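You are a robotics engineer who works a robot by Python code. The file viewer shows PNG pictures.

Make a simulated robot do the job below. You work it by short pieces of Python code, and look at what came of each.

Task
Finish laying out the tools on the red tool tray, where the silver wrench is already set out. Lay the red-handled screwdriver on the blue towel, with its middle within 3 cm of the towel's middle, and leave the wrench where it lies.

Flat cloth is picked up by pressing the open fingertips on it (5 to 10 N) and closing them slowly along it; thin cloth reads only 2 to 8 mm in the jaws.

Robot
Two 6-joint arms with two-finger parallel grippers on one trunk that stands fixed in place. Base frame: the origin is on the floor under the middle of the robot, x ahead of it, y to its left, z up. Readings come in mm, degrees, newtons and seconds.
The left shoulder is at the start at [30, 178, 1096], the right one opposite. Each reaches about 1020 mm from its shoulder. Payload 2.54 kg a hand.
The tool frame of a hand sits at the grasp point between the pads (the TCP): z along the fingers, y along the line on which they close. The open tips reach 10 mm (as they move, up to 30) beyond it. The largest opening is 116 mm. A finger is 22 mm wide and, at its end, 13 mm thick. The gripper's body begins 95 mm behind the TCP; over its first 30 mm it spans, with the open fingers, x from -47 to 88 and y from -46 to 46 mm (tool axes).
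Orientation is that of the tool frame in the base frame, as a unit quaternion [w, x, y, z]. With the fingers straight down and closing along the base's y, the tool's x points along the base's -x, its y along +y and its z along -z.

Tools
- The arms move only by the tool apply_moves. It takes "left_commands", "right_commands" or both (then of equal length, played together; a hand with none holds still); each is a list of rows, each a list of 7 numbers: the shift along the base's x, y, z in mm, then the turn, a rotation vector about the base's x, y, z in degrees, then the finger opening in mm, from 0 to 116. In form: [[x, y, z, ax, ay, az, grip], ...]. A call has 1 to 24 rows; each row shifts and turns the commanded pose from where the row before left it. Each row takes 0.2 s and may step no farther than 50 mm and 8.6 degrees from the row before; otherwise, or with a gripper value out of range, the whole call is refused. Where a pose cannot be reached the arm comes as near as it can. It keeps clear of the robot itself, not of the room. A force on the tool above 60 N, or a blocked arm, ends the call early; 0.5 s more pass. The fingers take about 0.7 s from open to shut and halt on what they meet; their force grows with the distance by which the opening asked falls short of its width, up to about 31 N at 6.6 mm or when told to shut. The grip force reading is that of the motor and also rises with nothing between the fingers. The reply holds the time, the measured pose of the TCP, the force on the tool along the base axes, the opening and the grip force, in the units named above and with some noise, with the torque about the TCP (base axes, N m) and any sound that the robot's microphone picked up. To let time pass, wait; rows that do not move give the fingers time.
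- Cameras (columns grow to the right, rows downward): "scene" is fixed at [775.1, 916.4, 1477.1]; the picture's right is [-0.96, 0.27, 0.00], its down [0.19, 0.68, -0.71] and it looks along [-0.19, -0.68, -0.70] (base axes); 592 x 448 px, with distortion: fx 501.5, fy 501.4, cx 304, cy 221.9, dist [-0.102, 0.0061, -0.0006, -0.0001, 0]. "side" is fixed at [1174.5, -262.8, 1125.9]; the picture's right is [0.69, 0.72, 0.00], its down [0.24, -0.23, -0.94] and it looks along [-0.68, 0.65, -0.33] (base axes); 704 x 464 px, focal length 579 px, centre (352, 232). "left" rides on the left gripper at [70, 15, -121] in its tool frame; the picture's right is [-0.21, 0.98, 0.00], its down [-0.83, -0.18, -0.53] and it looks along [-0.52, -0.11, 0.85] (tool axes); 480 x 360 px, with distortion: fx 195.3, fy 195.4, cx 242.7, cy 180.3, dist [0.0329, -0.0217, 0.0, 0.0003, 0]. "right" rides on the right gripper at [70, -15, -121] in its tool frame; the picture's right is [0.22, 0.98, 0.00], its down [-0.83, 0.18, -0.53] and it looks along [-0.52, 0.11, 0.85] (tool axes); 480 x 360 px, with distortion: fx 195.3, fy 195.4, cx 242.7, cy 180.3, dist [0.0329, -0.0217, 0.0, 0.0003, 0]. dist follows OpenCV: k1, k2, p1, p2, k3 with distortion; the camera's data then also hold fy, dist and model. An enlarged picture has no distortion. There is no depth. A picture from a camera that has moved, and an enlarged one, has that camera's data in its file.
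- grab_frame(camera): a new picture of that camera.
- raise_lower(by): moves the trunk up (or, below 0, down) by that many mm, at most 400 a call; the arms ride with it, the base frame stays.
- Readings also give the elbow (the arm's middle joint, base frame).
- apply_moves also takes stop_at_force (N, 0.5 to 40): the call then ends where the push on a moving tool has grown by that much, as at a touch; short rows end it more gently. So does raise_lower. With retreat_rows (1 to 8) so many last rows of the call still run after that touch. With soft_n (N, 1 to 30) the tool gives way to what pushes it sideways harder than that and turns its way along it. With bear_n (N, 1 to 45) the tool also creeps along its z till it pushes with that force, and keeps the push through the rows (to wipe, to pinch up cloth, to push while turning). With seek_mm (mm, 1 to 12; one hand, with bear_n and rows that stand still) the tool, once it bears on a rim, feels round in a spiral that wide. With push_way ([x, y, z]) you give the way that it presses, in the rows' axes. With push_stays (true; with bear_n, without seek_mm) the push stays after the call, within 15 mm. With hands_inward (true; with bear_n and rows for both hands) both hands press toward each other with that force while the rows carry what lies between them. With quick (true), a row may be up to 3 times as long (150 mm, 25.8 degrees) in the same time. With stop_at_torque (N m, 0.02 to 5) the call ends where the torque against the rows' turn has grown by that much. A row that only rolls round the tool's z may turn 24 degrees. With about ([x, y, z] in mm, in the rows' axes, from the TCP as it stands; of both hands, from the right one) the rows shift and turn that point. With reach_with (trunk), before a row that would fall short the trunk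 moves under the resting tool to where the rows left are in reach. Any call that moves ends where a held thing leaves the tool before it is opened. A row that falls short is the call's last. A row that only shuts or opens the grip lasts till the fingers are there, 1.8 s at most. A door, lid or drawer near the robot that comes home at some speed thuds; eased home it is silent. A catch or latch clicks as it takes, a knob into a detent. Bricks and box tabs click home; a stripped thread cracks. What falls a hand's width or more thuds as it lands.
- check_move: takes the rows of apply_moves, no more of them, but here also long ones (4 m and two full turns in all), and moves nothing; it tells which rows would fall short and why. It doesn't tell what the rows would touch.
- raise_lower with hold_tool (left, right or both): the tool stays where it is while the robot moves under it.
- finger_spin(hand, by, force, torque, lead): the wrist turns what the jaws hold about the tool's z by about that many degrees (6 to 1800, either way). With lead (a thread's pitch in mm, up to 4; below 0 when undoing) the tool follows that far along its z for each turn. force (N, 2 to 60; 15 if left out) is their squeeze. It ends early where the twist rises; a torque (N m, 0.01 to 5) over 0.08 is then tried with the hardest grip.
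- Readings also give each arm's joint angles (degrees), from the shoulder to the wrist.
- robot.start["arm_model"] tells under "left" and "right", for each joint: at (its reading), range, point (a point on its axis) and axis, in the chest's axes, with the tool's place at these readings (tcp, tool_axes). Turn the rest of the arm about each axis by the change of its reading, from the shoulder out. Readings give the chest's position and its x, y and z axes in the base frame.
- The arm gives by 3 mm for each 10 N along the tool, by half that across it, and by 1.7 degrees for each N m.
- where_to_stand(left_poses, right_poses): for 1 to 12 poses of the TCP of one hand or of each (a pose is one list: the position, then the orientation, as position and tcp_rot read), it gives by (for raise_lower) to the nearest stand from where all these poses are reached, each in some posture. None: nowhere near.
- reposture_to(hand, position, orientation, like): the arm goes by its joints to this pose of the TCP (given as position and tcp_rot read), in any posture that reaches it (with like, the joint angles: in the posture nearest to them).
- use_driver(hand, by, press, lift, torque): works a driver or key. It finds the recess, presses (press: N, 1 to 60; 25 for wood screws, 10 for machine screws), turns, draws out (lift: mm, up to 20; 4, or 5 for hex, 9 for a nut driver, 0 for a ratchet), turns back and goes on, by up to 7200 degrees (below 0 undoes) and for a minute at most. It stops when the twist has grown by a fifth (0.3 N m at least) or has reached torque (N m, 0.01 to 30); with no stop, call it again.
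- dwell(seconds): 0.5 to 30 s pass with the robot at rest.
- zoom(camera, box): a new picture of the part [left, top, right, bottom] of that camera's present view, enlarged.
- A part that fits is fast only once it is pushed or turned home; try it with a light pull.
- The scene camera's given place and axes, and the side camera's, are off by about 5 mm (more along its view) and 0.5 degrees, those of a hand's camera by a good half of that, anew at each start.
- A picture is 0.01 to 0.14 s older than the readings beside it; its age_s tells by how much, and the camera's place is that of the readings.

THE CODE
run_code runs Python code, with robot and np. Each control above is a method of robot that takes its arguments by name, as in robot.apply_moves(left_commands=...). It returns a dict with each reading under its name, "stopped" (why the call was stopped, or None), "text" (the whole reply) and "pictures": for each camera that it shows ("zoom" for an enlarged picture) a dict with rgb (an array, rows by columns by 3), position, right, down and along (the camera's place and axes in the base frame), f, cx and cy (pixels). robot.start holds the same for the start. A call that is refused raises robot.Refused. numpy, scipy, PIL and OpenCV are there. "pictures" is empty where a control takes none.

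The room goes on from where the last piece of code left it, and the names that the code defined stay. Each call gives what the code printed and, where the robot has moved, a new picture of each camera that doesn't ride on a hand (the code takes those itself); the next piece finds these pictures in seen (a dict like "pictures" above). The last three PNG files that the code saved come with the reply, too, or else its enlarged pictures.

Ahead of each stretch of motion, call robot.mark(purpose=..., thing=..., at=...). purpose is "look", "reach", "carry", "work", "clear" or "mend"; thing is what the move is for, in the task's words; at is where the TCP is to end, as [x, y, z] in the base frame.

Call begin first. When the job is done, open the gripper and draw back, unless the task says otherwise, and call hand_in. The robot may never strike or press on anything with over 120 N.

Request:
begin()

```text
The code runs in /workdir/runs/start0.
time_s: 0.0
left_position: [326.2, 376.1, 978.5]
left_tcp_rot: [0.001, 0.0, 1.0, 0.0]
left_wrist_force: [-0.5, -0.2, 0.3]
left_moment: [0.03, -0.02, 0.02]
left_grip_width: 116.1
left_finger_force: 0.1
left_joint angles: [34.0, 2.5, 0.0, 133.3, 0.1, 89.8, -34.0]
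left_elbow: [43.9, 188.4, 1448.5]
right_position: [463.1, -41.7, 977.6]
right_tcp_rot: [-0.001, 0.0, 1.0, 0.0]
right_wrist_force: [-0.1, -0.4, -0.2]
right_moment: [-0.03, 0.0, -0.01]
right_grip_width: 115.9
right_finger_force: 0.0
right_joint angles: [-17.5, 16.8, 0.0, 130.1, 0.0, 89.9, 17.5]
right_elbow: [129.2, -149.1, 1433.9]
trunk travel left (down, up): [-144.0, 396.0]
chest position: [2.5, 0.5, 1094.4]
chest axes: [[1.0, 0.0004, -0.002], [-0.0004, 1.0, -0.0008], [0.002, 0.0008, 1.0]]
at 0 s; pictures: scene, side
```

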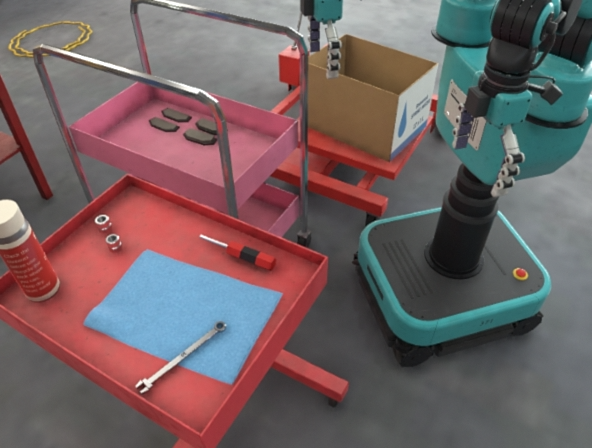

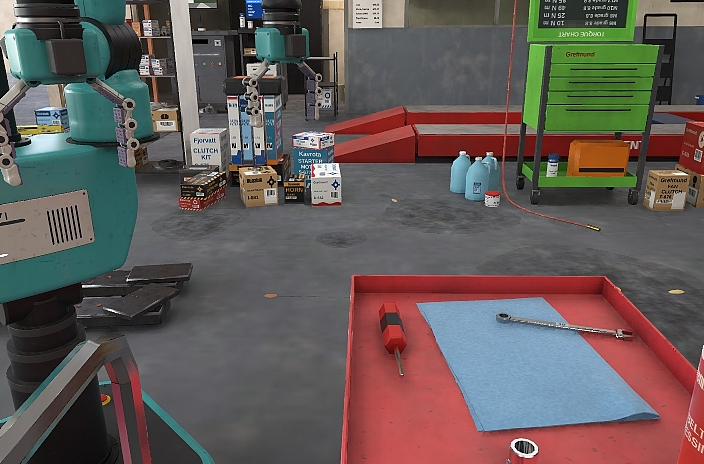

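```python
from PIL import Image
import cv2
print(robot.start.keys())
for k,p in robot.start['pictures'].items():
    print(k,{a:b for a,b in p.items() if a!='rgb'})
z1=robot.zoom(camera='scene',box=[60,200,320,410])['pictures']['zoom']
z2=robot.zoom(camera='side',box=[340,260,680,464])['pictures']['zoom']
for z in (z1,z2):
    print({a:b for a,b in z.items() if a!='rgb'},z['rgb'].shape)
```

```text
dict_keys(['stopped', 'text', 'time_s', 'left_position', 'left_tcp_rot', 'left_wrist_force', 'left_moment', 'left_grip_width', 'left_finger_force', 'left_joint angles', 'left_elbow', 'right_position', 'right_tcp_rot', 'right_wrist_force', 'right_moment', 'right_grip_width', 'right_finger_force', 'right_joint angles', 'right_elbow', 'trunk travel left (down, up)', 'chest position', 'chest axes', 'pictures', 'arm_model'])
scene {'position': array([ 775.1,  916.4, 1477.1]), 'right': array([-0.9625,  0.2714,  0.    ]), 'down': array([ 0.1913,  0.6783, -0.7095]), 'along': array([-0.1925, -0.6829, -0.7047]), 'f': 501.5, 'cx': 304.0, 'cy': 221.9, 'fy': 501.4, 'dist': array([-1.02e-01,  6.10e-03, -6.00e-04, -1.00e-04,  0.00e+00]), 'model': 'radial', 'age_s': 0.101}
right {'position': array([ 392.8,  -55. , 1098.8]), 'right': array([-2.151e-01,  9.766e-01,  6.000e-04]), 'down': array([0.8264, 0.1817, 0.5329]), 'along': array([ 0.5204,  0.1151, -0.8461]), 'f': 195.3, 'cx': 242.7, 'cy': 180.3, 'fy': 195.4, 'dist': array([ 0.0329, -0.0217,  0.    ,  0.0003,  0.    ]), 'model': 'radial', 'age_s': 0.037}
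left {'position': array([ 256. ,  392.1, 1100.2]), 'right': array([2.129e-01, 9.771e-01, 3.000e-04]), 'down': array([ 0.8261, -0.1801,  0.534 ]), 'along': array([ 0.5219, -0.1134, -0.8454]), 'f': 195.3, 'cx': 242.7, 'cy': 180.3, 'fy': 195.4, 'dist': array([ 0.0329, -0.0217,  0.    ,  0.0003,  0.    ]), 'model': 'radial', 'age_s': 0.051}
side {'position': array([1174.5, -262.8, 1125.9]), 'right': array([0.6916, 0.7223, 0.    ]), 'down': array([ 0.2371, -0.227 , -0.9446]), 'along': array([-0.6823,  0.6532, -0.3282]), 'f': 579.1, 'cx': 352.0, 'cy': 232.0, 'age_s': 0.047}
{'position': array([ 775.1,  916.4, 1477.1]), 'right': array([-0.9625,  0.2714,  0.    ]), 'down': array([ 0.1913,  0.6783, -0.7095]), 'along': array([-0.1925, -0.6829, -0.7047]), 'f': 1032.5, 'cx': 541.1, 'cy': 46.1, 'age_s': 0.101} (450, 592, 3)
{'position': array([1174.5, -262.8, 1125.9]), 'right': array([0.6916, 0.7223, 0.    ]), 'down': array([ 0.2371, -0.227 , -0.9446]), 'along': array([-0.6823,  0.6532, -0.3282]), 'f': 1199.0, 'cx': 24.8, 'cy': -16.4, 'age_s': 0.047} (464, 704, 3)
at 0 s; pictures: 002_zoom.png, 003_zoom.png
```

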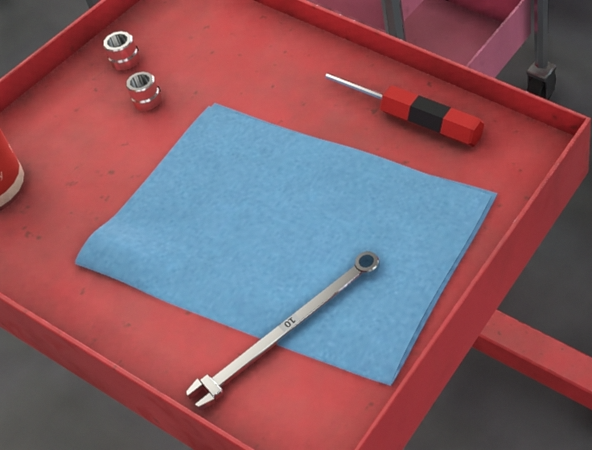

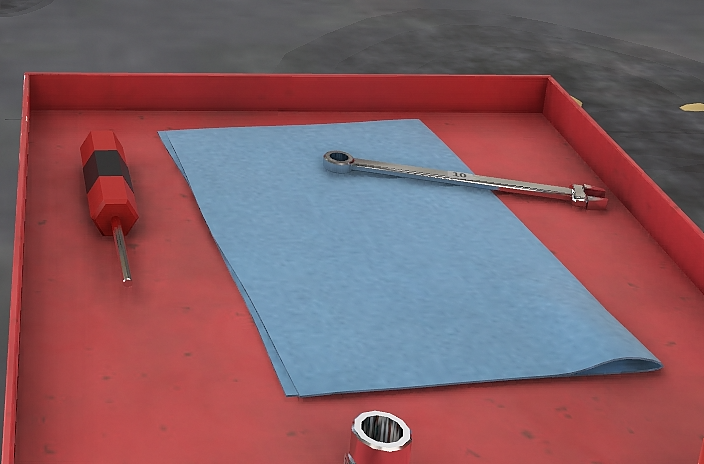

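```python
def ray(p,u,v):
    f=p['f'];fy=p.get('fy',f)
    if 'dist' in p:
        K=np.array([[f,0,p['cx']],[0,fy,p['cy']],[0,0,1.]])
        x,y=cv2.undistortPoints(np.array([[[u,v]]],float),K,np.array(p['dist'],float))[0,0]
    else:
        x=(u-p['cx'])/f;y=(v-p['cy'])/fy
    d=p['along']+x*p['right']+y*p['down']
    return np.array(p['position'],float),d/np.linalg.norm(d)
def tri(*obs):
    A=np.zeros((3,3));b=np.zeros(3);rs=[]
    for p,u,v in obs:
        o,d=ray(p,u,v);M=np.eye(3)-np.outer(d,d);A+=M;b+=M@o;rs.append((o,M))
    X=np.linalg.solve(A,b)
    return X,[round(float(np.linalg.norm(M@(X-o))),1) for o,M in rs]
def onz(p,u,v,z):
    o,d=ray(p,u,v);return o+d*(z-o[2])/d[2]
def proj(p,X):
    q=np.array(X,float)-p['position'];c=np.array([q@p['right'],q@p['down'],q@p['along']])
    f=p['f'];fy=p.get('fy',f)
    K=np.array([[f,0,p['cx']],[0,fy,p['cy']],[0,0,1.]])
    return cv2.projectPoints(c[None],np.zeros(3),np.zeros(3),K,np.array(p.get('dist',np.zeros(5)),float))[0].ravel()
np.set_printoptions(precision=1,suppress=True)
pts={'tA':((497,193),(158,131)),'tB':((391,385),(419,119)),'tC':((76,263),(662,367)),'tD':((214,103),(290,396)),
'ring':((366,261),(338,156)),'tip':((327,76),(127,281)),'neck':((383,97),(116,221)),'trayA':((588,119),(25,73)),'socket':((141,82),(381,427)),'jaw':((210,384),(578,187))}
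for k,(a,b) in pts.items():
    print(k,*tri((z1,*a),(z2,*b)))
z3=robot.zoom(camera='scene',box=[190,215,290,290])['pictures']['zoom']
z4=robot.zoom(camera='side',box=[335,295,455,385])['pictures']['zoom']
Image.fromarray(z3['rgb']).save('a.png');Image.fromarray(z4['rgb']).save('b.png')
Image.fromarray(np.hstack([robot.start['pictures']['left']['rgb'],robot.start['pictures']['right']['rgb']])).save('c.png')
```

```text
tA [661.2 363.8 731.5] [1.2, 1.2]
tB [784.9 520.3 732.2] [1.9, 1.9]
tC [1022.9  338.7  732.1] [2.5, 2.5]
tD [900.6 182.7 729.8] [2.2, 2.2]
ring [785.1 409.1 740.6] [1.0, 1.0]
tip [788.3 187.1 741.6] [0.5, 0.5]
neck [740.2 230.7 742.6] [0.6, 0.6]
trayA [562.8 323.4 758.6] [0.3, 0.3]
socket [961.2 163.  757.5] [1.7, 1.7]
jaw [917.5 485.8 739.9] [1.8, 1.8]
at 0 s; pictures: a.png, b.png, c.png
```

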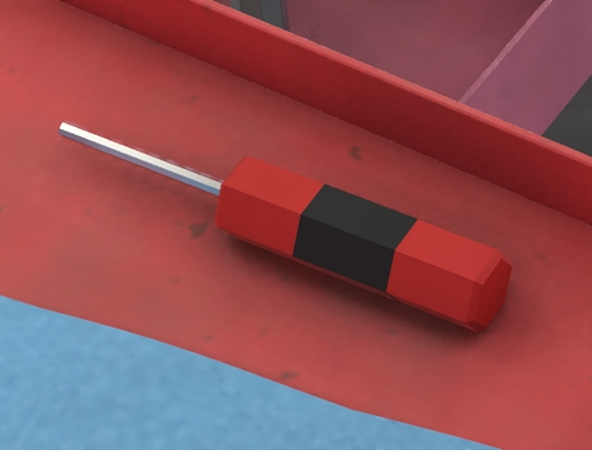

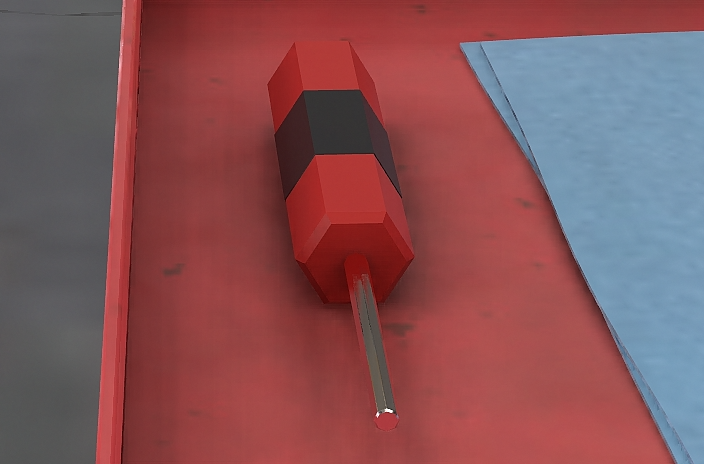

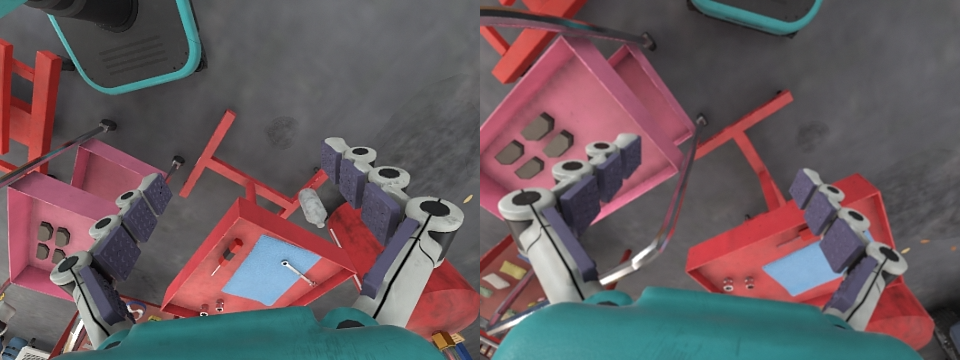

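```python
P={'b1far':((325,184),(315,154)),'b1near':((302,213),(374,153)),'b2far':((417,219),(303,90)),'b2near':((395,250),(360,90)),
'e1far':((247,155),(326,211)),'e1near':((223,184),(386,211)),'e2far':((498,249),(295,42)),'e2near':((476,281),(349,41)),
'b1side':((293,256),(401,197)),'b2side':((386,292),(385,130)),'tip':((62,129),(387,420))}
Q={}
for k,(a,b) in P.items():
    Q[k],e=tri((z3,*a),(z4,*b));print(k,Q[k],e)
hc=np.mean([Q[k] for k in list(P)[:8]],0);print('handle top centre',hc)
d=Q['tip']-hc;print(np.degrees(np.arctan2(d[1],d[0])),np.linalg.norm(d[:2]))
ax=np.array([d[0],d[1],0]);ax/=np.linalg.norm(ax);nn=np.array([-ax[1],ax[0],0])
for uv in [(300,30),(590,155)]:
    X=onz(z3,*uv,758.6);print('rim',X,(X-hc)@ax,(X-hc)@nn)
for uv in [(138,60),(122,440)]:
    X=onz(z4,*uv,758.6);print('rim',X,(X-hc)@ax,(X-hc)@nn)
for k in Q: print(k,round((Q[k]-hc)@ax,1),round((Q[k]-hc)@nn,1))
p0=np.array(robot.start['left_position'])
g=np.array([hc[0],hc[1],745])
r=robot.check_move(left_commands=[[*(g+[0,0,100]-p0),0,0,-42,60],[0,0,-100,0,0,0,60],[0,0,70,0,0,0,30],[815-g[0],345-g[1],0,0,0,60,30],[0,0,-68,0,0,0,30]])
print(r['text'])
zl=robot.zoom(camera='left',box=[180,210,340,330])['pictures']['zoom']
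print(proj(zl,hc),proj(zl,Q['tip']),proj(zl,[785.1,409.1,740.6]))
zs=robot.zoom(camera='side',box=[220,20,350,130])['pictures']['zoom']
```

```text
b1far [708.  249.1 754.8] [0.8, 0.8]
b1near [718.1 260.3 755. ] [1.2, 1.2]
b2far [681.8 272.8 755.1] [0.7, 0.7]
b2near [691.8 284.2 755. ] [1.0, 1.0]
e1far [730.6 229.1 755. ] [0.7, 0.7]
e1near [740.7 240.  754.9] [0.8, 0.8]
e2far [659.5 292.9 754.9] [1.0, 1.0]
e2near [669.5 304.3 754.9] [1.1, 1.1]
b1side [723.2 266.  741.8] [0.9, 0.9]
b2side [696.6 289.9 742.4] [0.6, 0.6]
tip [789.1 186.6 741.3] [0.7, 0.7]
handle top centre [700.  266.6 755. ]
-41.936512599183935 119.75219034479652
rim [702.2 178.  758.6] 60.84627433080183 -64.37532471297575
rim [620.  263.  758.6] -57.115715809171164 -56.07303319221478
rim [643.9 248.1 758.6] -29.31888349960959 -51.25914131562931
rim [772.9 119.2 758.6] 152.68670269072635 -60.92615559806988
b1far 17.7 -7.6
b1near 17.7 7.4
b2far -17.7 -7.5
b2near -17.9 7.7
e1far 47.8 -7.5
e1near 48.0 7.4
e2far -47.7 -7.5
e2near -47.9 7.7
b1side 17.6 15.1
b2side -18.1 15.1
tip 119.8 -0.0
left hand would fall short: row 4, 5 (row 4: joint 2 at its end (1 is at the shoulder); short by 32.0 mm and 14.0 degrees; no clear posture reaches the last pose from here; it does with the tool turned by [9.0, -29.0, 0.0] degrees about the base axes; with reach_with the robot looks for a place from which the rows are in reach)
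[157.6 136.2] [103.3 189.9] [320.2 158.2]
at 0 s; pictures: scene, side, 007_zoom.png, 008_zoom.png
```

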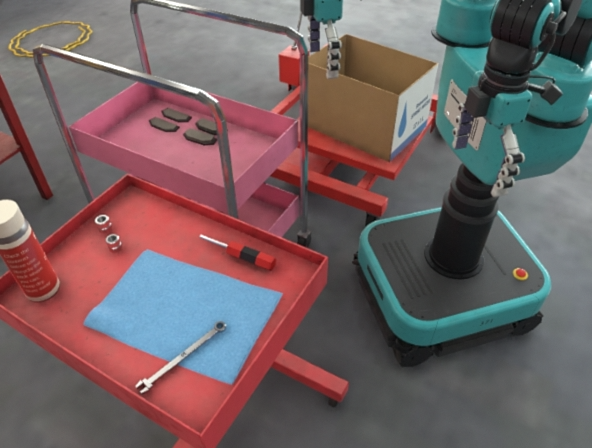

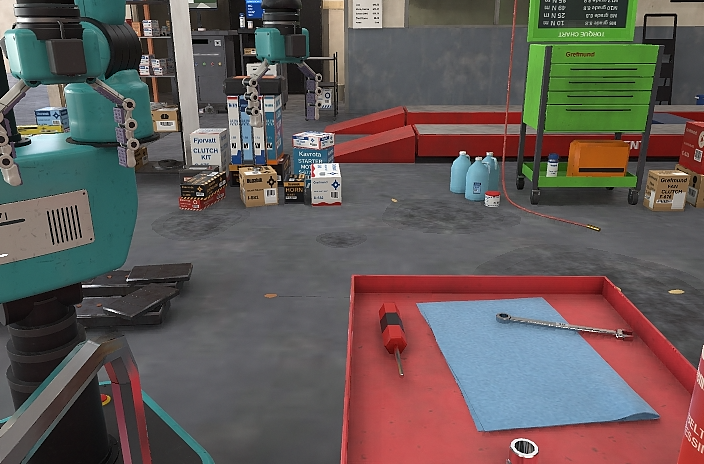

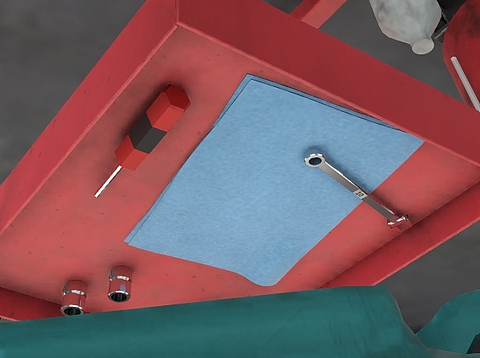

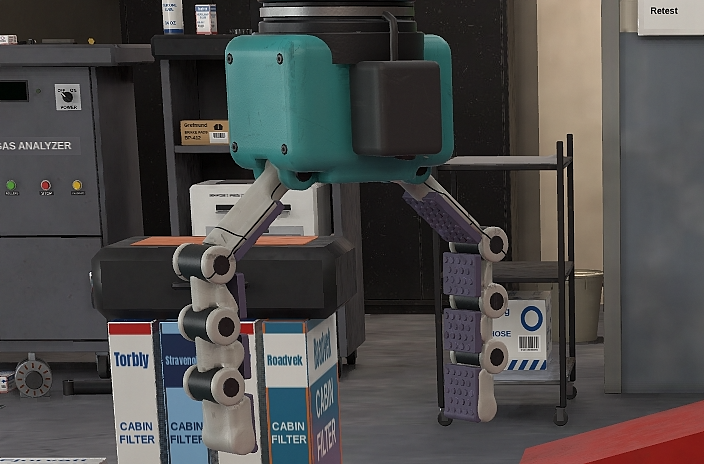

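```python
from scipy.spatial.transform import Rotation as Rot
R0=Rot.from_quat([0,1,0,0])
def ori(yaw,tilt): return Rot.from_euler('z',yaw,degrees=True)*Rot.from_euler('y',-tilt,degrees=True)*R0
def q_wxyz(R): q=R.as_quat();return [q[3],q[0],q[1],q[2]]
def R_of(q): return Rot.from_quat([q[1],q[2],q[3],q[0]])
def uv(yaw): return np.array([np.cos(np.radians(yaw)),np.sin(np.radians(yaw)),0])
def rows_from(p,R,wps):
    out=[]
    for P_,R_,g_ in wps:
        out.append([*map(float,P_-p),*map(float,(R_*R.inv()).as_rotvec(degrees=True)),float(g_)]);p,R=P_,R_
    return out
TC=np.array([842.4,351.4,731.5])
for tilt in (0,10,15,20,25,30):
  for yaw in (-10,5,20):
    Rg=ori(-42,tilt);Rp=ori(yaw,tilt)
    G=np.array([700,266.6,742])-Rg.apply([0,0,20])
    Pp=TC+[0,0,13]-uv(yaw)*25-Rp.apply([0,0,20])
    up=np.array([0,0,70.])
    r=robot.check_move(left_commands=rows_from(p0,R0,[(G+up,Rg,56),(G,Rg,56),(G+up,Rg,30),(Pp+up,Rp,30),(Pp,Rp,30)]))
    print(tilt,yaw,G,Pp,r['text'][:200])
  print(robot.where_to_stand(left_poses=[[*G,*q_wxyz(Rg)],[*Pp,*q_wxyz(Rp)]])['text'])
```

```text
0 -10 [700.  266.6 762. ] [817.8 355.7 764.5] left hand would fall short: row 4, 5 (row 4: joint 2 at its end (1 is at the shoulder); short by 33.0 mm and 7.0 degrees; no clear posture reaches the last pose from here; it does with the tool turned
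0 5 [700.  266.6 762. ] [817.5 349.2 764.5] left hand would fall short: row 4, 5 (row 4: joint 2 at its end (1 is at the shoulder); short by 32.0 mm and 10.0 degrees; no clear posture reaches the last pose from here; it does with the tool turne
0 20 [700.  266.6 762. ] [818.9 342.8 764.5] left hand would fall short: row 4, 5 (row 4: joint 2 at its end (1 is at the shoulder); short by 32.0 mm and 14.0 degrees; no clear posture reaches the last pose from here; it does with the tool turne
by: None
10 -10 [697.4 268.9 761.7] [814.4 356.3 764.2] left hand would fall short: row 5 (row 5: joint 2 at its end (1 is at the shoulder); short by 24.0 mm and 0.0 degrees; the last pose is in reach with the trunk moved by -50.0 mm; with reach_with the r
10 5 [697.4 268.9 761.7] [814.  348.9 764.2] left hand would fall short: row 5 (row 5: joint 2 at its end (1 is at the shoulder); short by 11.0 mm and 0.0 degrees; the last pose is in reach with the trunk moved by -50.0 mm; with reach_with the r
10 20 [697.4 268.9 761.7] [815.6 341.7 764.2] left hand would fall short: row 5 (row 5: joint 2 at its end (1 is at the shoulder); short by 11.0 mm and 0.0 degrees; the last pose is in reach with the trunk moved by -50.0 mm; with reach_with the r
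by: None
15 -10 [696.2 270.1 761.3] [812.7 356.6 763.8] every row is in reach
15 5 [696.2 270.1 761.3] [812.3 348.8 763.8] every row is in reach
15 20 [696.2 270.1 761.3] [814.  341.1 763.8] every row is in reach
by: -100.0
20 -10 [694.9 271.2 760.8] [811.  356.9 763.3] every row is in reach
20 5 [694.9 271.2 760.8] [810.7 348.6 763.3] every row is in reach
20 20 [694.9 271.2 760.8] [812.5 340.5 763.3] every row is in reach
by: -100.0
25 -10 [693.7 272.3 760.1] [809.5 357.2 762.6] every row is in reach
25 5 [693.7 272.3 760.1] [809.1 348.5 762.6] every row is in reach
25 20 [693.7 272.3 760.1] [811.  340.  762.6] every row is in reach
by: 0.0
30 -10 [692.6 273.3 759.3] [807.9 357.5 761.8] every row is in reach
30 5 [692.6 273.3 759.3] [807.5 348.3 761.8] every row is in reach
30 20 [692.6 273.3 759.3] [809.5 339.4 761.8] every row is in reach
by: -100.0
at 0 s; pictures: scene, side
```

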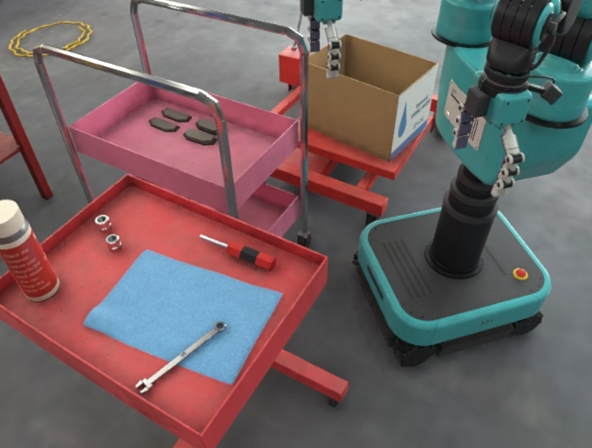

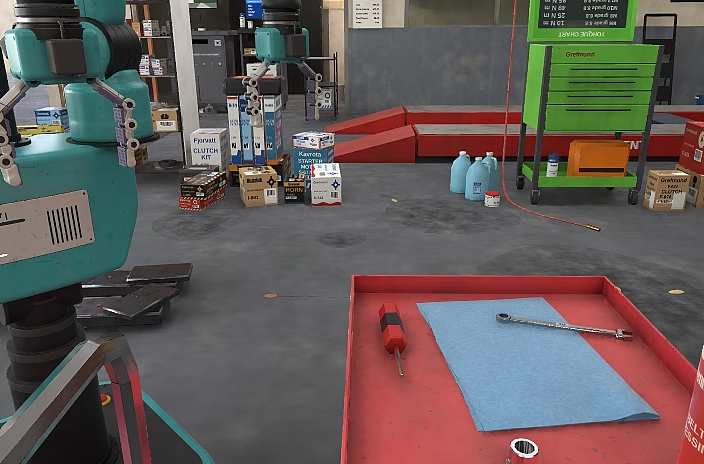

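```python
from scipy.spatial.transform import Slerp
TILT=20
Rg=ori(-42,TILT)
G=np.array([700,266.6,742])+ax*5-Rg.apply([0,0,20])
pre=G+[0,0,65]
def ease(t): return 0.5*t+0.5*(3*t*t-2*t**3)
def bez(ps,t):
    ps=[np.array(p,float) for p in ps]
    while len(ps)>1: ps=[a*(1-t)+b*t for a,b in zip(ps,ps[1:])]
    return ps[0]
def path(ps,Ra,Rb,ga,gb,n):
    s=Slerp([0,1],Rot.concatenate([Ra,Rb]))
    return [(bez(ps,e),s(min(e,1.)),ga+(gb-ga)*e) for e in [ease(i/n) for i in range(1,n+1)]]
w=path([p0,(p0+pre)/2+[50,-15,50],pre],R0,Rg,116,56,13)
rows=rows_from(p0,R0,w)
print(np.linalg.norm(np.array(rows)[:,:3],axis=1),robot.check_move(left_commands=rows)['text'])
robot.mark(purpose='reach',thing='red-handled screwdriver',at=[float(x) for x in G])
r=robot.apply_moves(left_commands=rows);print(r['text'])
cp,cR=pre,Rg
h1=robot.grab_frame(camera='left')['pictures']['left']
hz=robot.zoom(camera='left',box=[140,70,360,235])['pictures']['zoom']
s1=robot.zoom(camera='side',box=[300,220,520,385])['pictures']['zoom']
c1=robot.zoom(camera='scene',box=[160,150,346,290])['pictures']['zoom']
for k in Q: print(k,proj(hz,Q[k]))
print(proj(s1,r['left_position']),proj(c1,r['left_position']),proj(hz,r['left_position']))
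```

```text
[23.  29.8 34.8 38.2 40.1 40.6 40.  38.4 36.  32.7 28.6 23.7 17.8] every row is in reach
time_s: 3.9
left_position: [697.7, 269.4, 825.7]
left_tcp_rot: [0.161, 0.352, 0.92, -0.061]
left_wrist_force: [-0.7, 0.0, -0.4]
left_moment: [0.0, -0.01, -0.05]
left_grip_width: 56.1
left_finger_force: 0.0
left_joint angles: [13.6, 55.8, 0.0, 135.9, 16.6, 78.6, -57.2]
left_elbow: [313.4, 250.0, 1294.9]
right_position: [463.0, -41.9, 977.5]
right_tcp_rot: [-0.001, 0.0, 1.0, 0.0]
right_wrist_force: [0.0, -0.3, -0.4]
right_moment: [0.05, 0.02, -0.04]
right_grip_width: 115.9
right_finger_force: 0.0
right_joint angles: [-17.6, 16.6, 0.0, 130.1, -0.1, 89.9, 17.6]
right_elbow: [128.0, -147.9, 1434.7]
left joints allow a turn about the tool's z of: [110.0, -230.0]
trunk travel left (down, up): [-144.0, 396.0]
chest position: [3.5, 1.7, 1093.3]
chest axes: [[1.0, 0.0, -0.0032], [0.0, 1.0, -0.0008], [0.0032, 0.0008, 1.0]]
b1far [205.  141.1]
b1near [236.3 134.9]
b2far [184.8  74.4]
b2near [221.1  65.3]
e1far [218.9 185.7]
e1near [246.7 180.3]
e2far [161.7  -2.2]
e2near [203.3 -13.4]
b1side [249.3 114.2]
b2side [236.3  44.8]
tip [250.8 242.9]
[304.3 138.6] [284.4 245.7] [223.9 224.4]
at 4 s; pictures: scene, side, 038_zoom.png, 039_zoom.png, 040_zoom.png
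```

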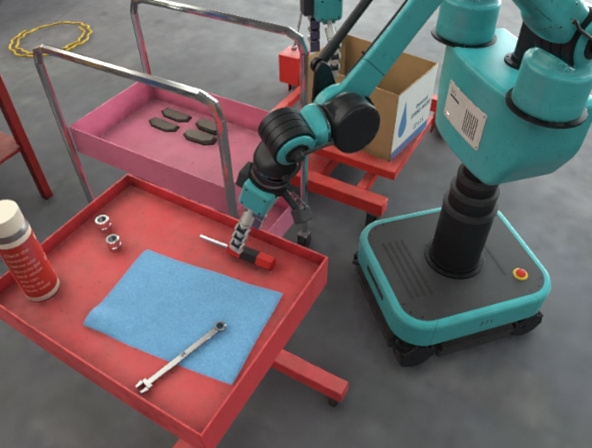

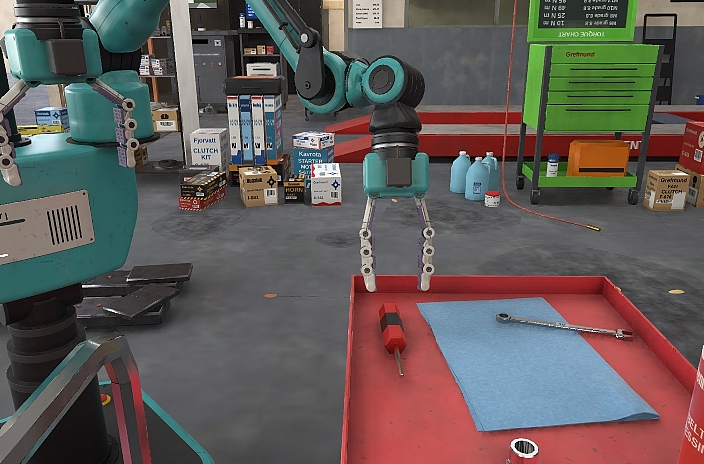

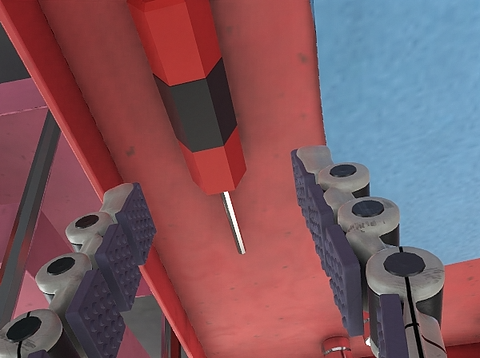

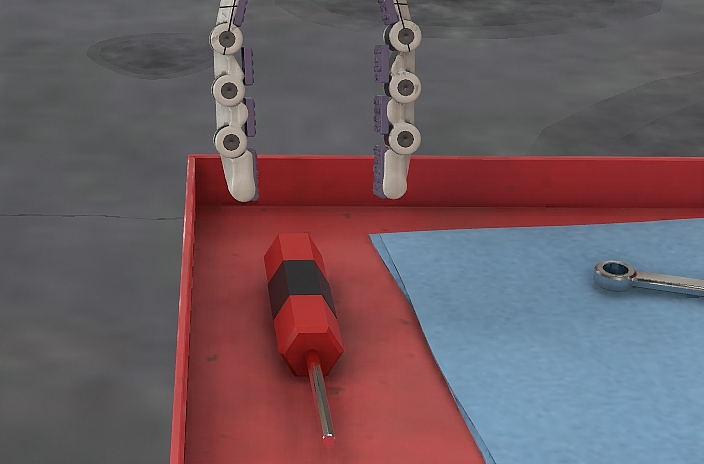

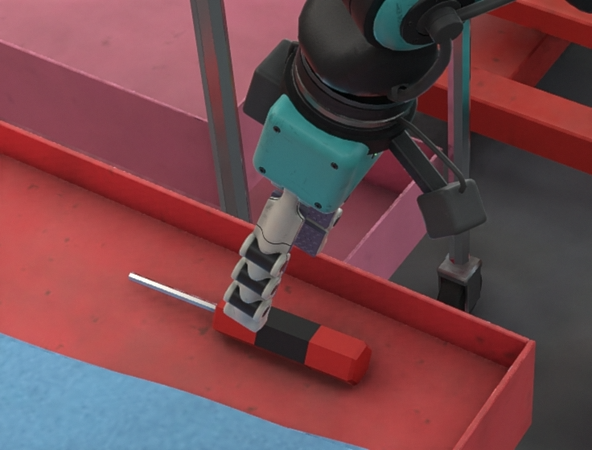

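```python
from scipy.optimize import least_squares
O={'b1far':(192,151),'b1near':(224,146),'b2far':(168,86),'b2near':(206,78),'e1far':(207,195),'e1near':(235,190),'tip':(243,253),'b1side':(237,125),'b2side':(222,56)}
f=lambda t:np.concatenate([proj(hz,Q[k]+t)-O[k] for k in O])
s=least_squares(f,np.zeros(3));off=s.x;print(off,off@ax,off@nn,s.fun)
pm=np.array(r['left_position']);Rm=R_of(r['left_tcp_rot'])
def ontool_y(p,u,v,y,shift=np.zeros(3)):
    o,d=ray(p,u,v);o=Rm.inv().apply(o+shift-pm);d=Rm.inv().apply(d);return o+d*(y-o[1])/d[1]
print('pad tip corners, hand cam',ontool_y(hz,292,151,28),ontool_y(hz,139,183,-28),ontool_y(hz,156,231,-28),ontool_y(hz,298,203,28))
X,e=tri((s1,396,198),(c1,224,313));print('tip corner',X,e,Rm.inv().apply(X+off-pm))
a=robot.zoom(camera='scene',box=[215,210,275,260])['pictures']['zoom']
b=robot.zoom(camera='side',box=[350,235,450,305])['pictures']['zoom']
Image.fromarray(a['rgb']).save('a.png');Image.fromarray(b['rgb']).save('b.png');Image.fromarray(h1['rgb']).resize((960,720),Image.LANCZOS).save('c.png')
```

```text
[-4.3 -5.   5.7] 0.1291969575803068 -6.627785290131815 [-0.2  1.2 -0.6 -0.1  1.1  0.1 -0.2 -0.9  0.2  1.   0.3  0.7 -1.  -1.4
  0.1 -0.4 -0.1 -0.2]
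pad tip corners, hand cam [ 6.1 28.  35. ] [ 13.  -28.   17.6] [ -7.3 -28.   17.5] [-20.5  28.   42. ]
tip corner [738.7 289.5 801.9] [0.4, 0.4] [-10.1  35.7  22.9]
at 4 s; pictures: a.png, b.png, c.png
```

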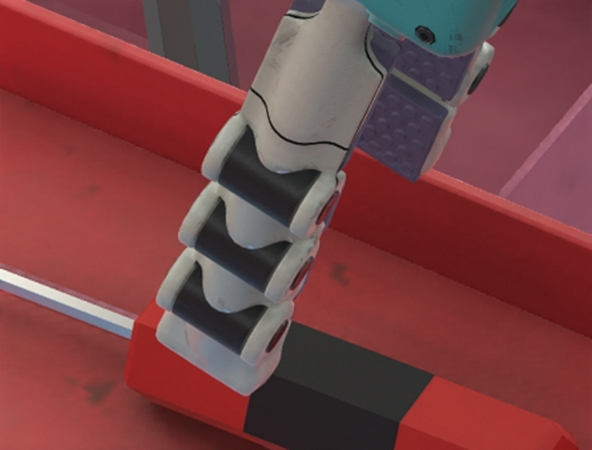

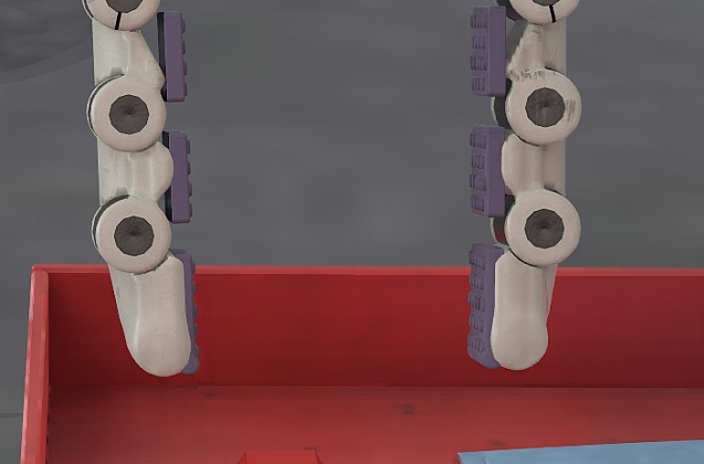

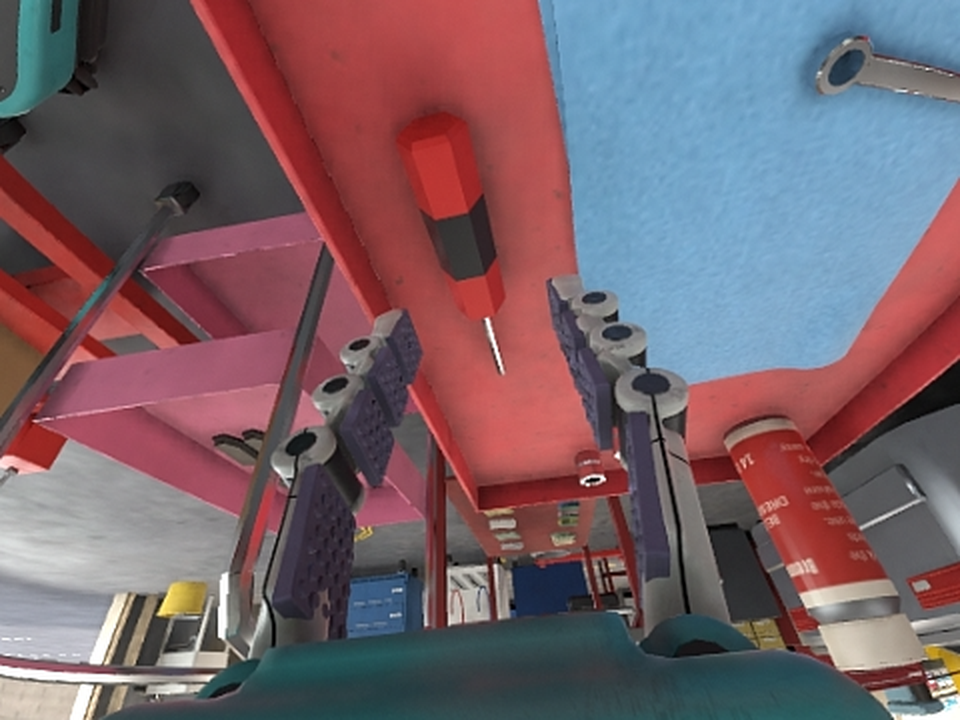

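```python
G2=pre-nn*6.6+[0,0,-60]
w=path([cp,cp-nn*6.6+[0,0,-20],G2],Rg,Rg,56,48,6)
robot.mark(purpose='reach',thing='red-handled screwdriver',at=[float(x) for x in G2])
rows=rows_from(cp,cR,w)
for i,row in enumerate(rows): row[6]=[52,48,48,48,48,48][i]
r=robot.apply_moves(left_commands=rows,stop_at_force=6)
print(r['stopped'],r['left_position'],r['left_wrist_force'],r['left_grip_width'])
cp=G2
if not r['stopped']:
    r=robot.apply_moves(left_commands=[[0,0,0,0,0,0,34],[0,0,0,0,0,0,18]])
    print(r['text'])
hz2=robot.zoom(camera='left',box=[140,70,360,235])['pictures']['zoom']
s2=robot.zoom(camera='side',box=[335,280,475,385])['pictures']['zoom']
```

```text
None [693.1, 263.4, 766.3] [-0.3, 0.0, 0.1] 48.2
time_s: 8.0
left_position: [693.0, 263.0, 766.4]
left_tcp_rot: [0.161, 0.351, 0.92, -0.063]
left_wrist_force: [-0.5, -0.5, 0.5]
left_mean force: [0.24, 0.08, -0.09]
left_moment: [-0.03, 0.02, 0.0]
left_grip_width: 29.7
left_finger_force: 30.8
left_joint angles: [13.1, 62.5, 0.0, 142.3, 16.5, 78.6, -56.6]
left_elbow: [333.6, 249.3, 1260.3]
right_position: [463.1, -41.9, 977.5]
right_tcp_rot: [-0.001, 0.0, 1.0, 0.0]
right_wrist_force: [0.6, 0.0, 0.3]
right_mean force: [0.03, 0.06, 0.2]
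right_moment: [0.01, -0.01, 0.01]
right_grip_width: 115.9
right_finger_force: 0.1
right_joint angles: [-17.6, 16.6, 0.0, 130.1, -0.1, 89.9, 17.6]
right_elbow: [128.0, -147.9, 1434.7]
left joints allow a turn about the tool's z of: [110.0, -230.0]
trunk travel left (down, up): [-144.0, 396.0]
chest position: [3.7, 1.7, 1093.3]
chest axes: [[1.0, 0.0, -0.0033], [0.0, 1.0, -0.0008], [0.0033, 0.0008, 1.0]]
at 8 s; pictures: scene, side, 046_zoom.png, 047_zoom.png
```

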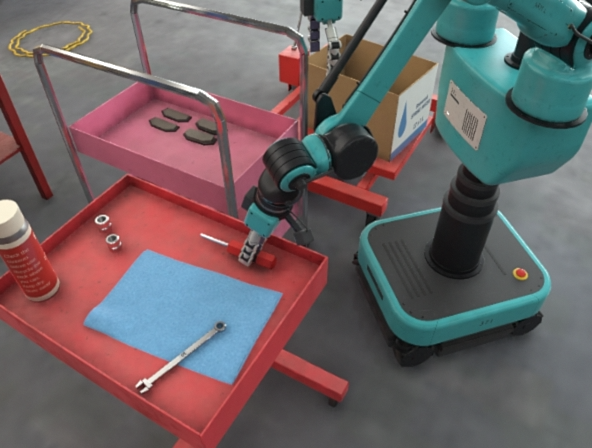

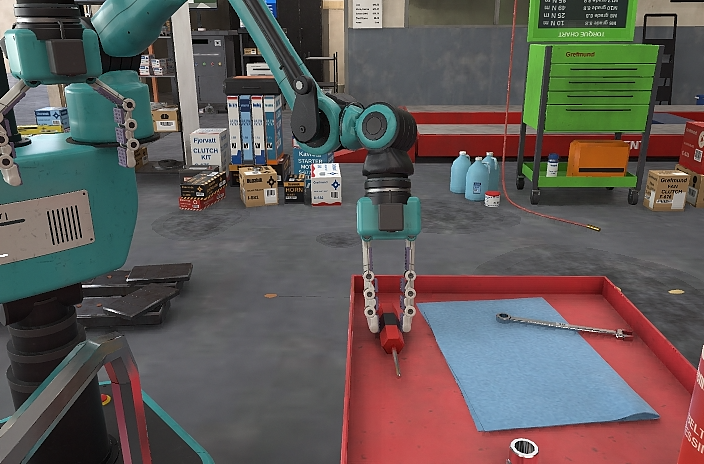

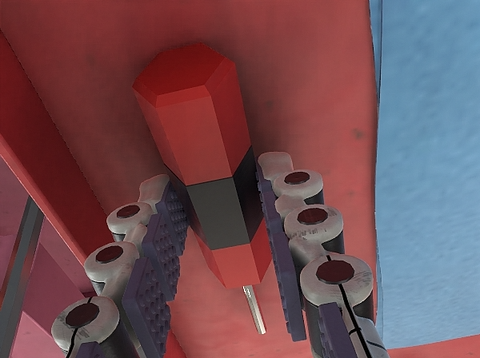

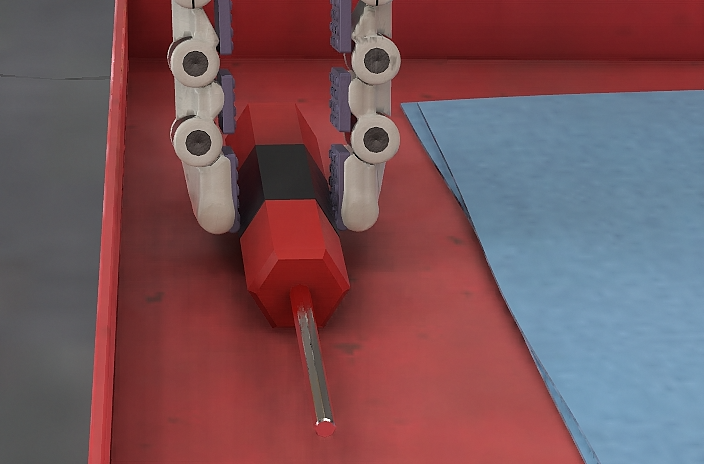

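```python
YAW=12
Rp=ori(YAW,TILT)
Pp=TC+off-uv(YAW)*30;Pp[2]=G2[2]+3
over=Pp+[0,0,18]
w=path([cp,cp+[0,0,75],over+[0,0,55],over],Rg,Rg,18,18,14)
sl=Slerp([0,1],Rot.concatenate([Rg,Rp]))
w=[(p,sl(float(ease(np.clip((i+1-2)/10.5,0,1)))),g) for i,(p,_,g) in enumerate(w)]
rows=rows_from(cp,cR,w)
print(np.array(rows));ck=robot.check_move(left_commands=rows)['text'];print(ck)
assert 'every row' in ck
robot.mark(purpose='carry',thing='red-handled screwdriver',at=[float(x) for x in Pp])
r=robot.apply_moves(left_commands=rows);print(r['text'])
cp,cR=over,Rp
h3=robot.grab_frame(camera='left')['pictures']['left']
hz3=robot.zoom(camera='left',box=[140,70,360,235])['pictures']['zoom']
s3=robot.zoom(camera='side',box=[400,270,670,448])['pictures']['zoom']
c3=robot.zoom(camera='scene',box=[60,200,320,410])['pictures']['zoom']
```

```text
[[ 0.6  0.4  9.3  0.   0.   0.  18. ]
 [ 2.5  1.7 10.9  0.   0.   0.  18. ]
 [ 5.3  3.6 11.2  0.  -0.   3.3 18. ]
 [ 8.4  5.7 10.4 -0.   0.   4.4 18. ]
 [11.5  7.7  8.5  0.  -0.   5.4 18. ]
 [13.8  9.3  6.   0.  -0.   6.  18. ]
 [15.1 10.2  3.   0.  -0.   6.3 18. ]
 [15.1 10.2 -0.1 -0.   0.   6.4 18. ]
 [13.8  9.3 -3.  -0.   0.   6.2 18. ]
 [11.5  7.7 -5.4  0.  -0.   5.7 18. ]
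 [ 8.4  5.7 -7.1 -0.   0.   4.9 18. ]
 [ 5.3  3.6 -8.   0.  -0.   3.9 18. ]
 [ 2.5  1.7 -7.9  0.   0.   1.5 18. ]
 [ 0.6  0.4 -6.8  0.   0.   0.  18. ]]
every row is in reach
time_s: 11.3
left_position: [807.2, 339.0, 787.6]
left_tcp_rot: [0.172, -0.103, 0.98, 0.019]
left_wrist_force: [0.1, 1.1, -1.7]
left_moment: [-0.02, 0.0, 0.01]
left_grip_width: 29.7
left_finger_force: 31.4
left_joint angles: [11.6, 72.0, 0.0, 124.0, -0.3, 69.9, 0.4]
left_elbow: [361.1, 248.4, 1204.5]
right_position: [463.2, -41.8, 977.5]
right_tcp_rot: [-0.001, 0.0, 1.0, 0.0]
right_wrist_force: [0.1, -0.3, 0.1]
right_moment: [0.0, 0.02, 0.02]
right_grip_width: 115.9
right_finger_force: 0.1
right_joint angles: [-17.6, 16.5, 0.0, 130.1, -0.1, 89.9, 17.6]
right_elbow: [128.0, -147.9, 1434.7]
left joints allow a turn about the tool's z of: [170.0, -170.0]
trunk travel left (down, up): [-144.0, 396.0]
chest position: [4.8, 0.6, 1095.2]
chest axes: [[1.0, 0.0, -0.0037], [0.0, 1.0, -0.0009], [0.0037, 0.0009, 1.0]]
at 11 s; pictures: scene, side, 052_zoom.png, 053_zoom.png, 054_zoom.png
```

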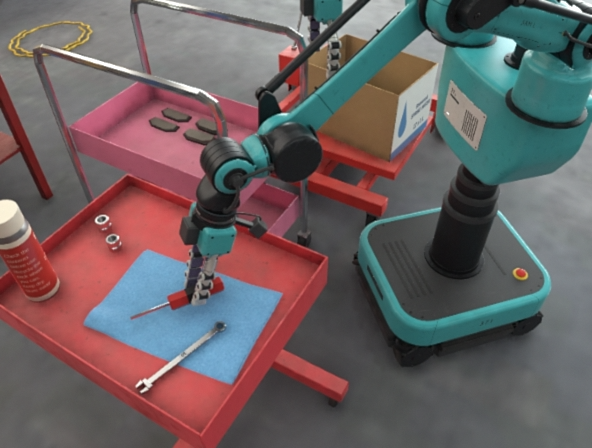

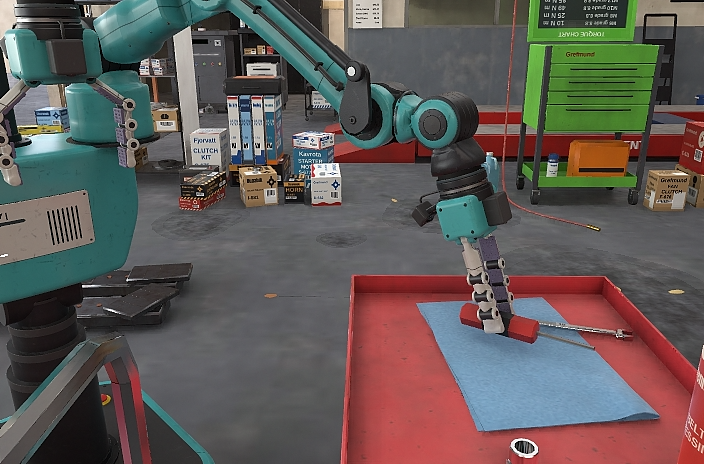

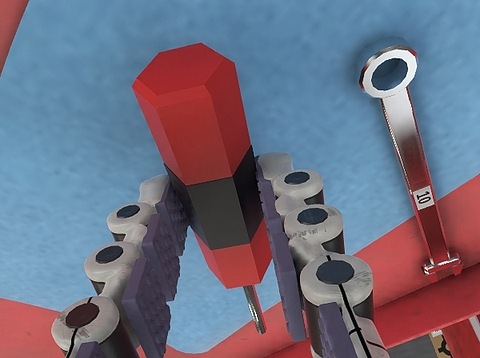

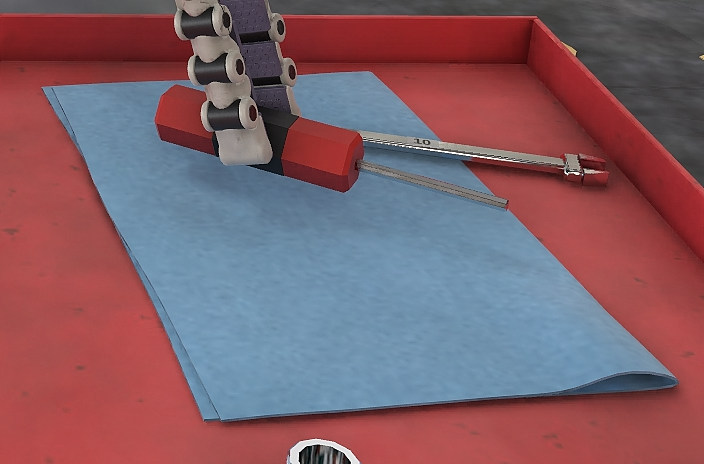

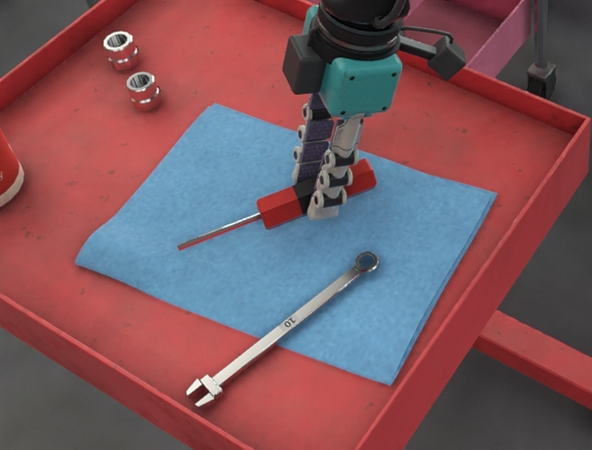

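```python
tp,e=tri((c3,179,248),(s3,507,205));nk,e2=tri((c3,261,215),(s3,358,165));print(tp,e,nk,e2)
dd=(tp-nk)/np.linalg.norm(tp-nk);mid=tp-dd*85;print('mid',mid,mid-TC)
assert np.linalg.norm((mid-TC)[:2])<15
robot.mark(purpose='carry',thing='red-handled screwdriver',at=[float(x) for x in Pp])
r=robot.apply_moves(left_commands=[[0,0,-z,0,0,0,18] for z in (5,5,4,3,2,2,1.5)],stop_at_force=3)
print(r['text'])
s4=robot.zoom(camera='side',box=[440,280,620,400])['pictures']['zoom']
```

```text
[931.5 371.6 764.1] [2.3, 2.3] [864.1 356.6 763.9] [2.5, 2.5]
mid [848.5 353.2 763.9] [ 6.1  1.8 32.4]
time_s: 13.3
left_position: [807.0, 340.6, 768.2]
left_tcp_rot: [0.172, -0.103, 0.98, 0.019]
left_wrist_force: [0.2, 1.3, 1.5]
left_moment: [-0.04, 0.03, -0.02]
left_grip_width: 29.7
left_finger_force: 31.3
left_joint angles: [11.6, 74.4, 0.0, 125.1, -0.2, 69.9, 0.4]
left_elbow: [362.5, 248.2, 1193.2]
right_position: [463.1, -41.9, 977.5]
right_tcp_rot: [-0.001, 0.0, 1.0, 0.0]
right_wrist_force: [0.2, -0.5, 0.1]
right_moment: [0.01, 0.0, -0.02]
right_grip_width: 115.9
right_finger_force: 0.1
right_joint angles: [-17.6, 16.5, 0.0, 130.1, -0.1, 89.9, 17.6]
right_elbow: [128.0, -147.9, 1434.7]
left joints allow a turn about the tool's z of: [170.0, -170.0]
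trunk travel left (down, up): [-144.0, 396.0]
chest position: [4.5, 0.5, 1095.2]
chest axes: [[1.0, 0.0, -0.0034], [0.0, 1.0, -0.0008], [0.0034, 0.0008, 1.0]]
stopped in row 7 (left hand): the force on the tool changed by as much as was asked; the commanded pose now lies on the row's line, as far along as the tool got
at 13 s; pictures: scene, side, 057_zoom.png
```

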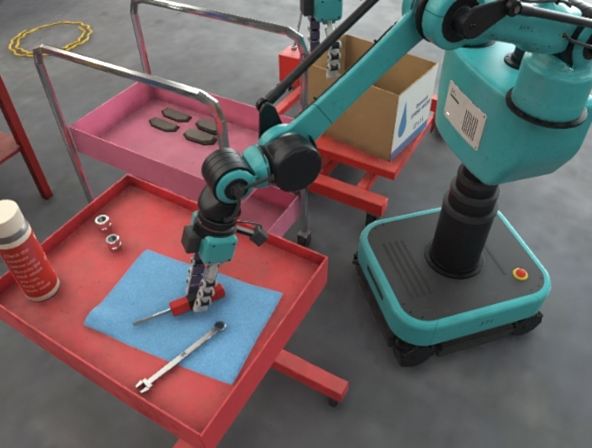

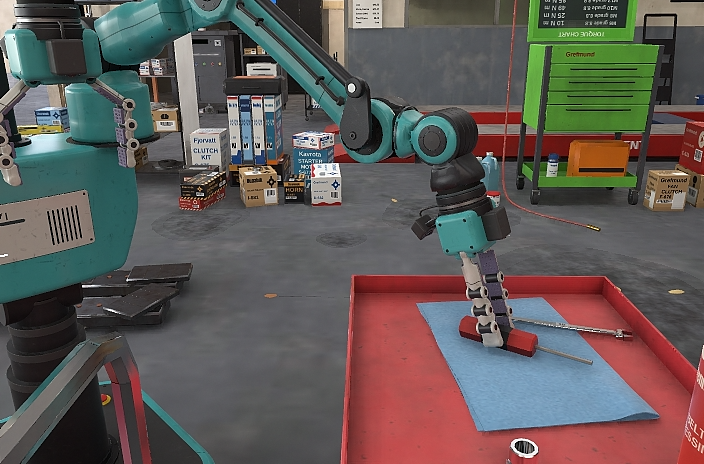

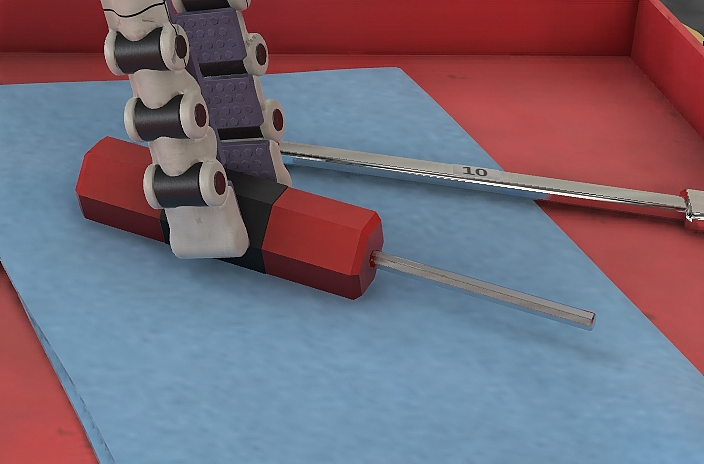

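```python
cp=np.array(r['left_position'])
end=cp-uv(YAW)*90+[0,0,160]
w=path([cp,cp+[0,0,90]-uv(YAW)*10,end],Rp,Rp,48,48,7)
rows=rows_from(cp,Rp,w)
for row,g_ in zip(rows,(48,48,60,80,100,116,116)): row[6]=g_
robot.mark(purpose='clear',thing='red-handled screwdriver',at=[float(x) for x in end])
r=robot.apply_moves(left_commands=[[0,0,0,0,0,0,48]]+rows);print(r['text'])
s5=robot.zoom(camera='side',box=[340,260,680,464])['pictures']['zoom']
c5=robot.zoom(camera='scene',box=[60,200,320,410])['pictures']['zoom']
```

```text
time_s: 15.8
left_position: [721.1, 321.6, 927.5]
left_tcp_rot: [0.172, -0.102, 0.98, 0.016]
left_wrist_force: [0.2, 0.3, -0.4]
left_moment: [0.0, -0.02, 0.02]
left_grip_width: 115.7
left_finger_force: 0.1
left_joint angles: [11.8, 44.8, 0.0, 124.5, 0.0, 69.9, 0.2]
left_elbow: [275.8, 232.9, 1348.0]
right_position: [463.4, -41.9, 977.3]
right_tcp_rot: [-0.001, 0.0, 1.0, 0.0]
right_wrist_force: [-1.0, 0.1, -0.4]
right_moment: [-0.03, 0.0, -0.01]
right_grip_width: 115.9
right_finger_force: 0.0
right_joint angles: [-17.6, 16.6, 0.0, 130.1, -0.1, 90.0, 17.5]
right_elbow: [128.0, -147.9, 1434.7]
left joints allow a turn about the tool's z of: [170.0, -170.0]
trunk travel left (down, up): [-144.0, 396.0]
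chest position: [4.3, 0.5, 1095.2]
chest axes: [[1.0, 0.0, -0.0033], [0.0, 1.0, -0.0008], [0.0033, 0.0008, 1.0]]
at 16 s; pictures: scene, side, 060_zoom.png, 061_zoom.png
```

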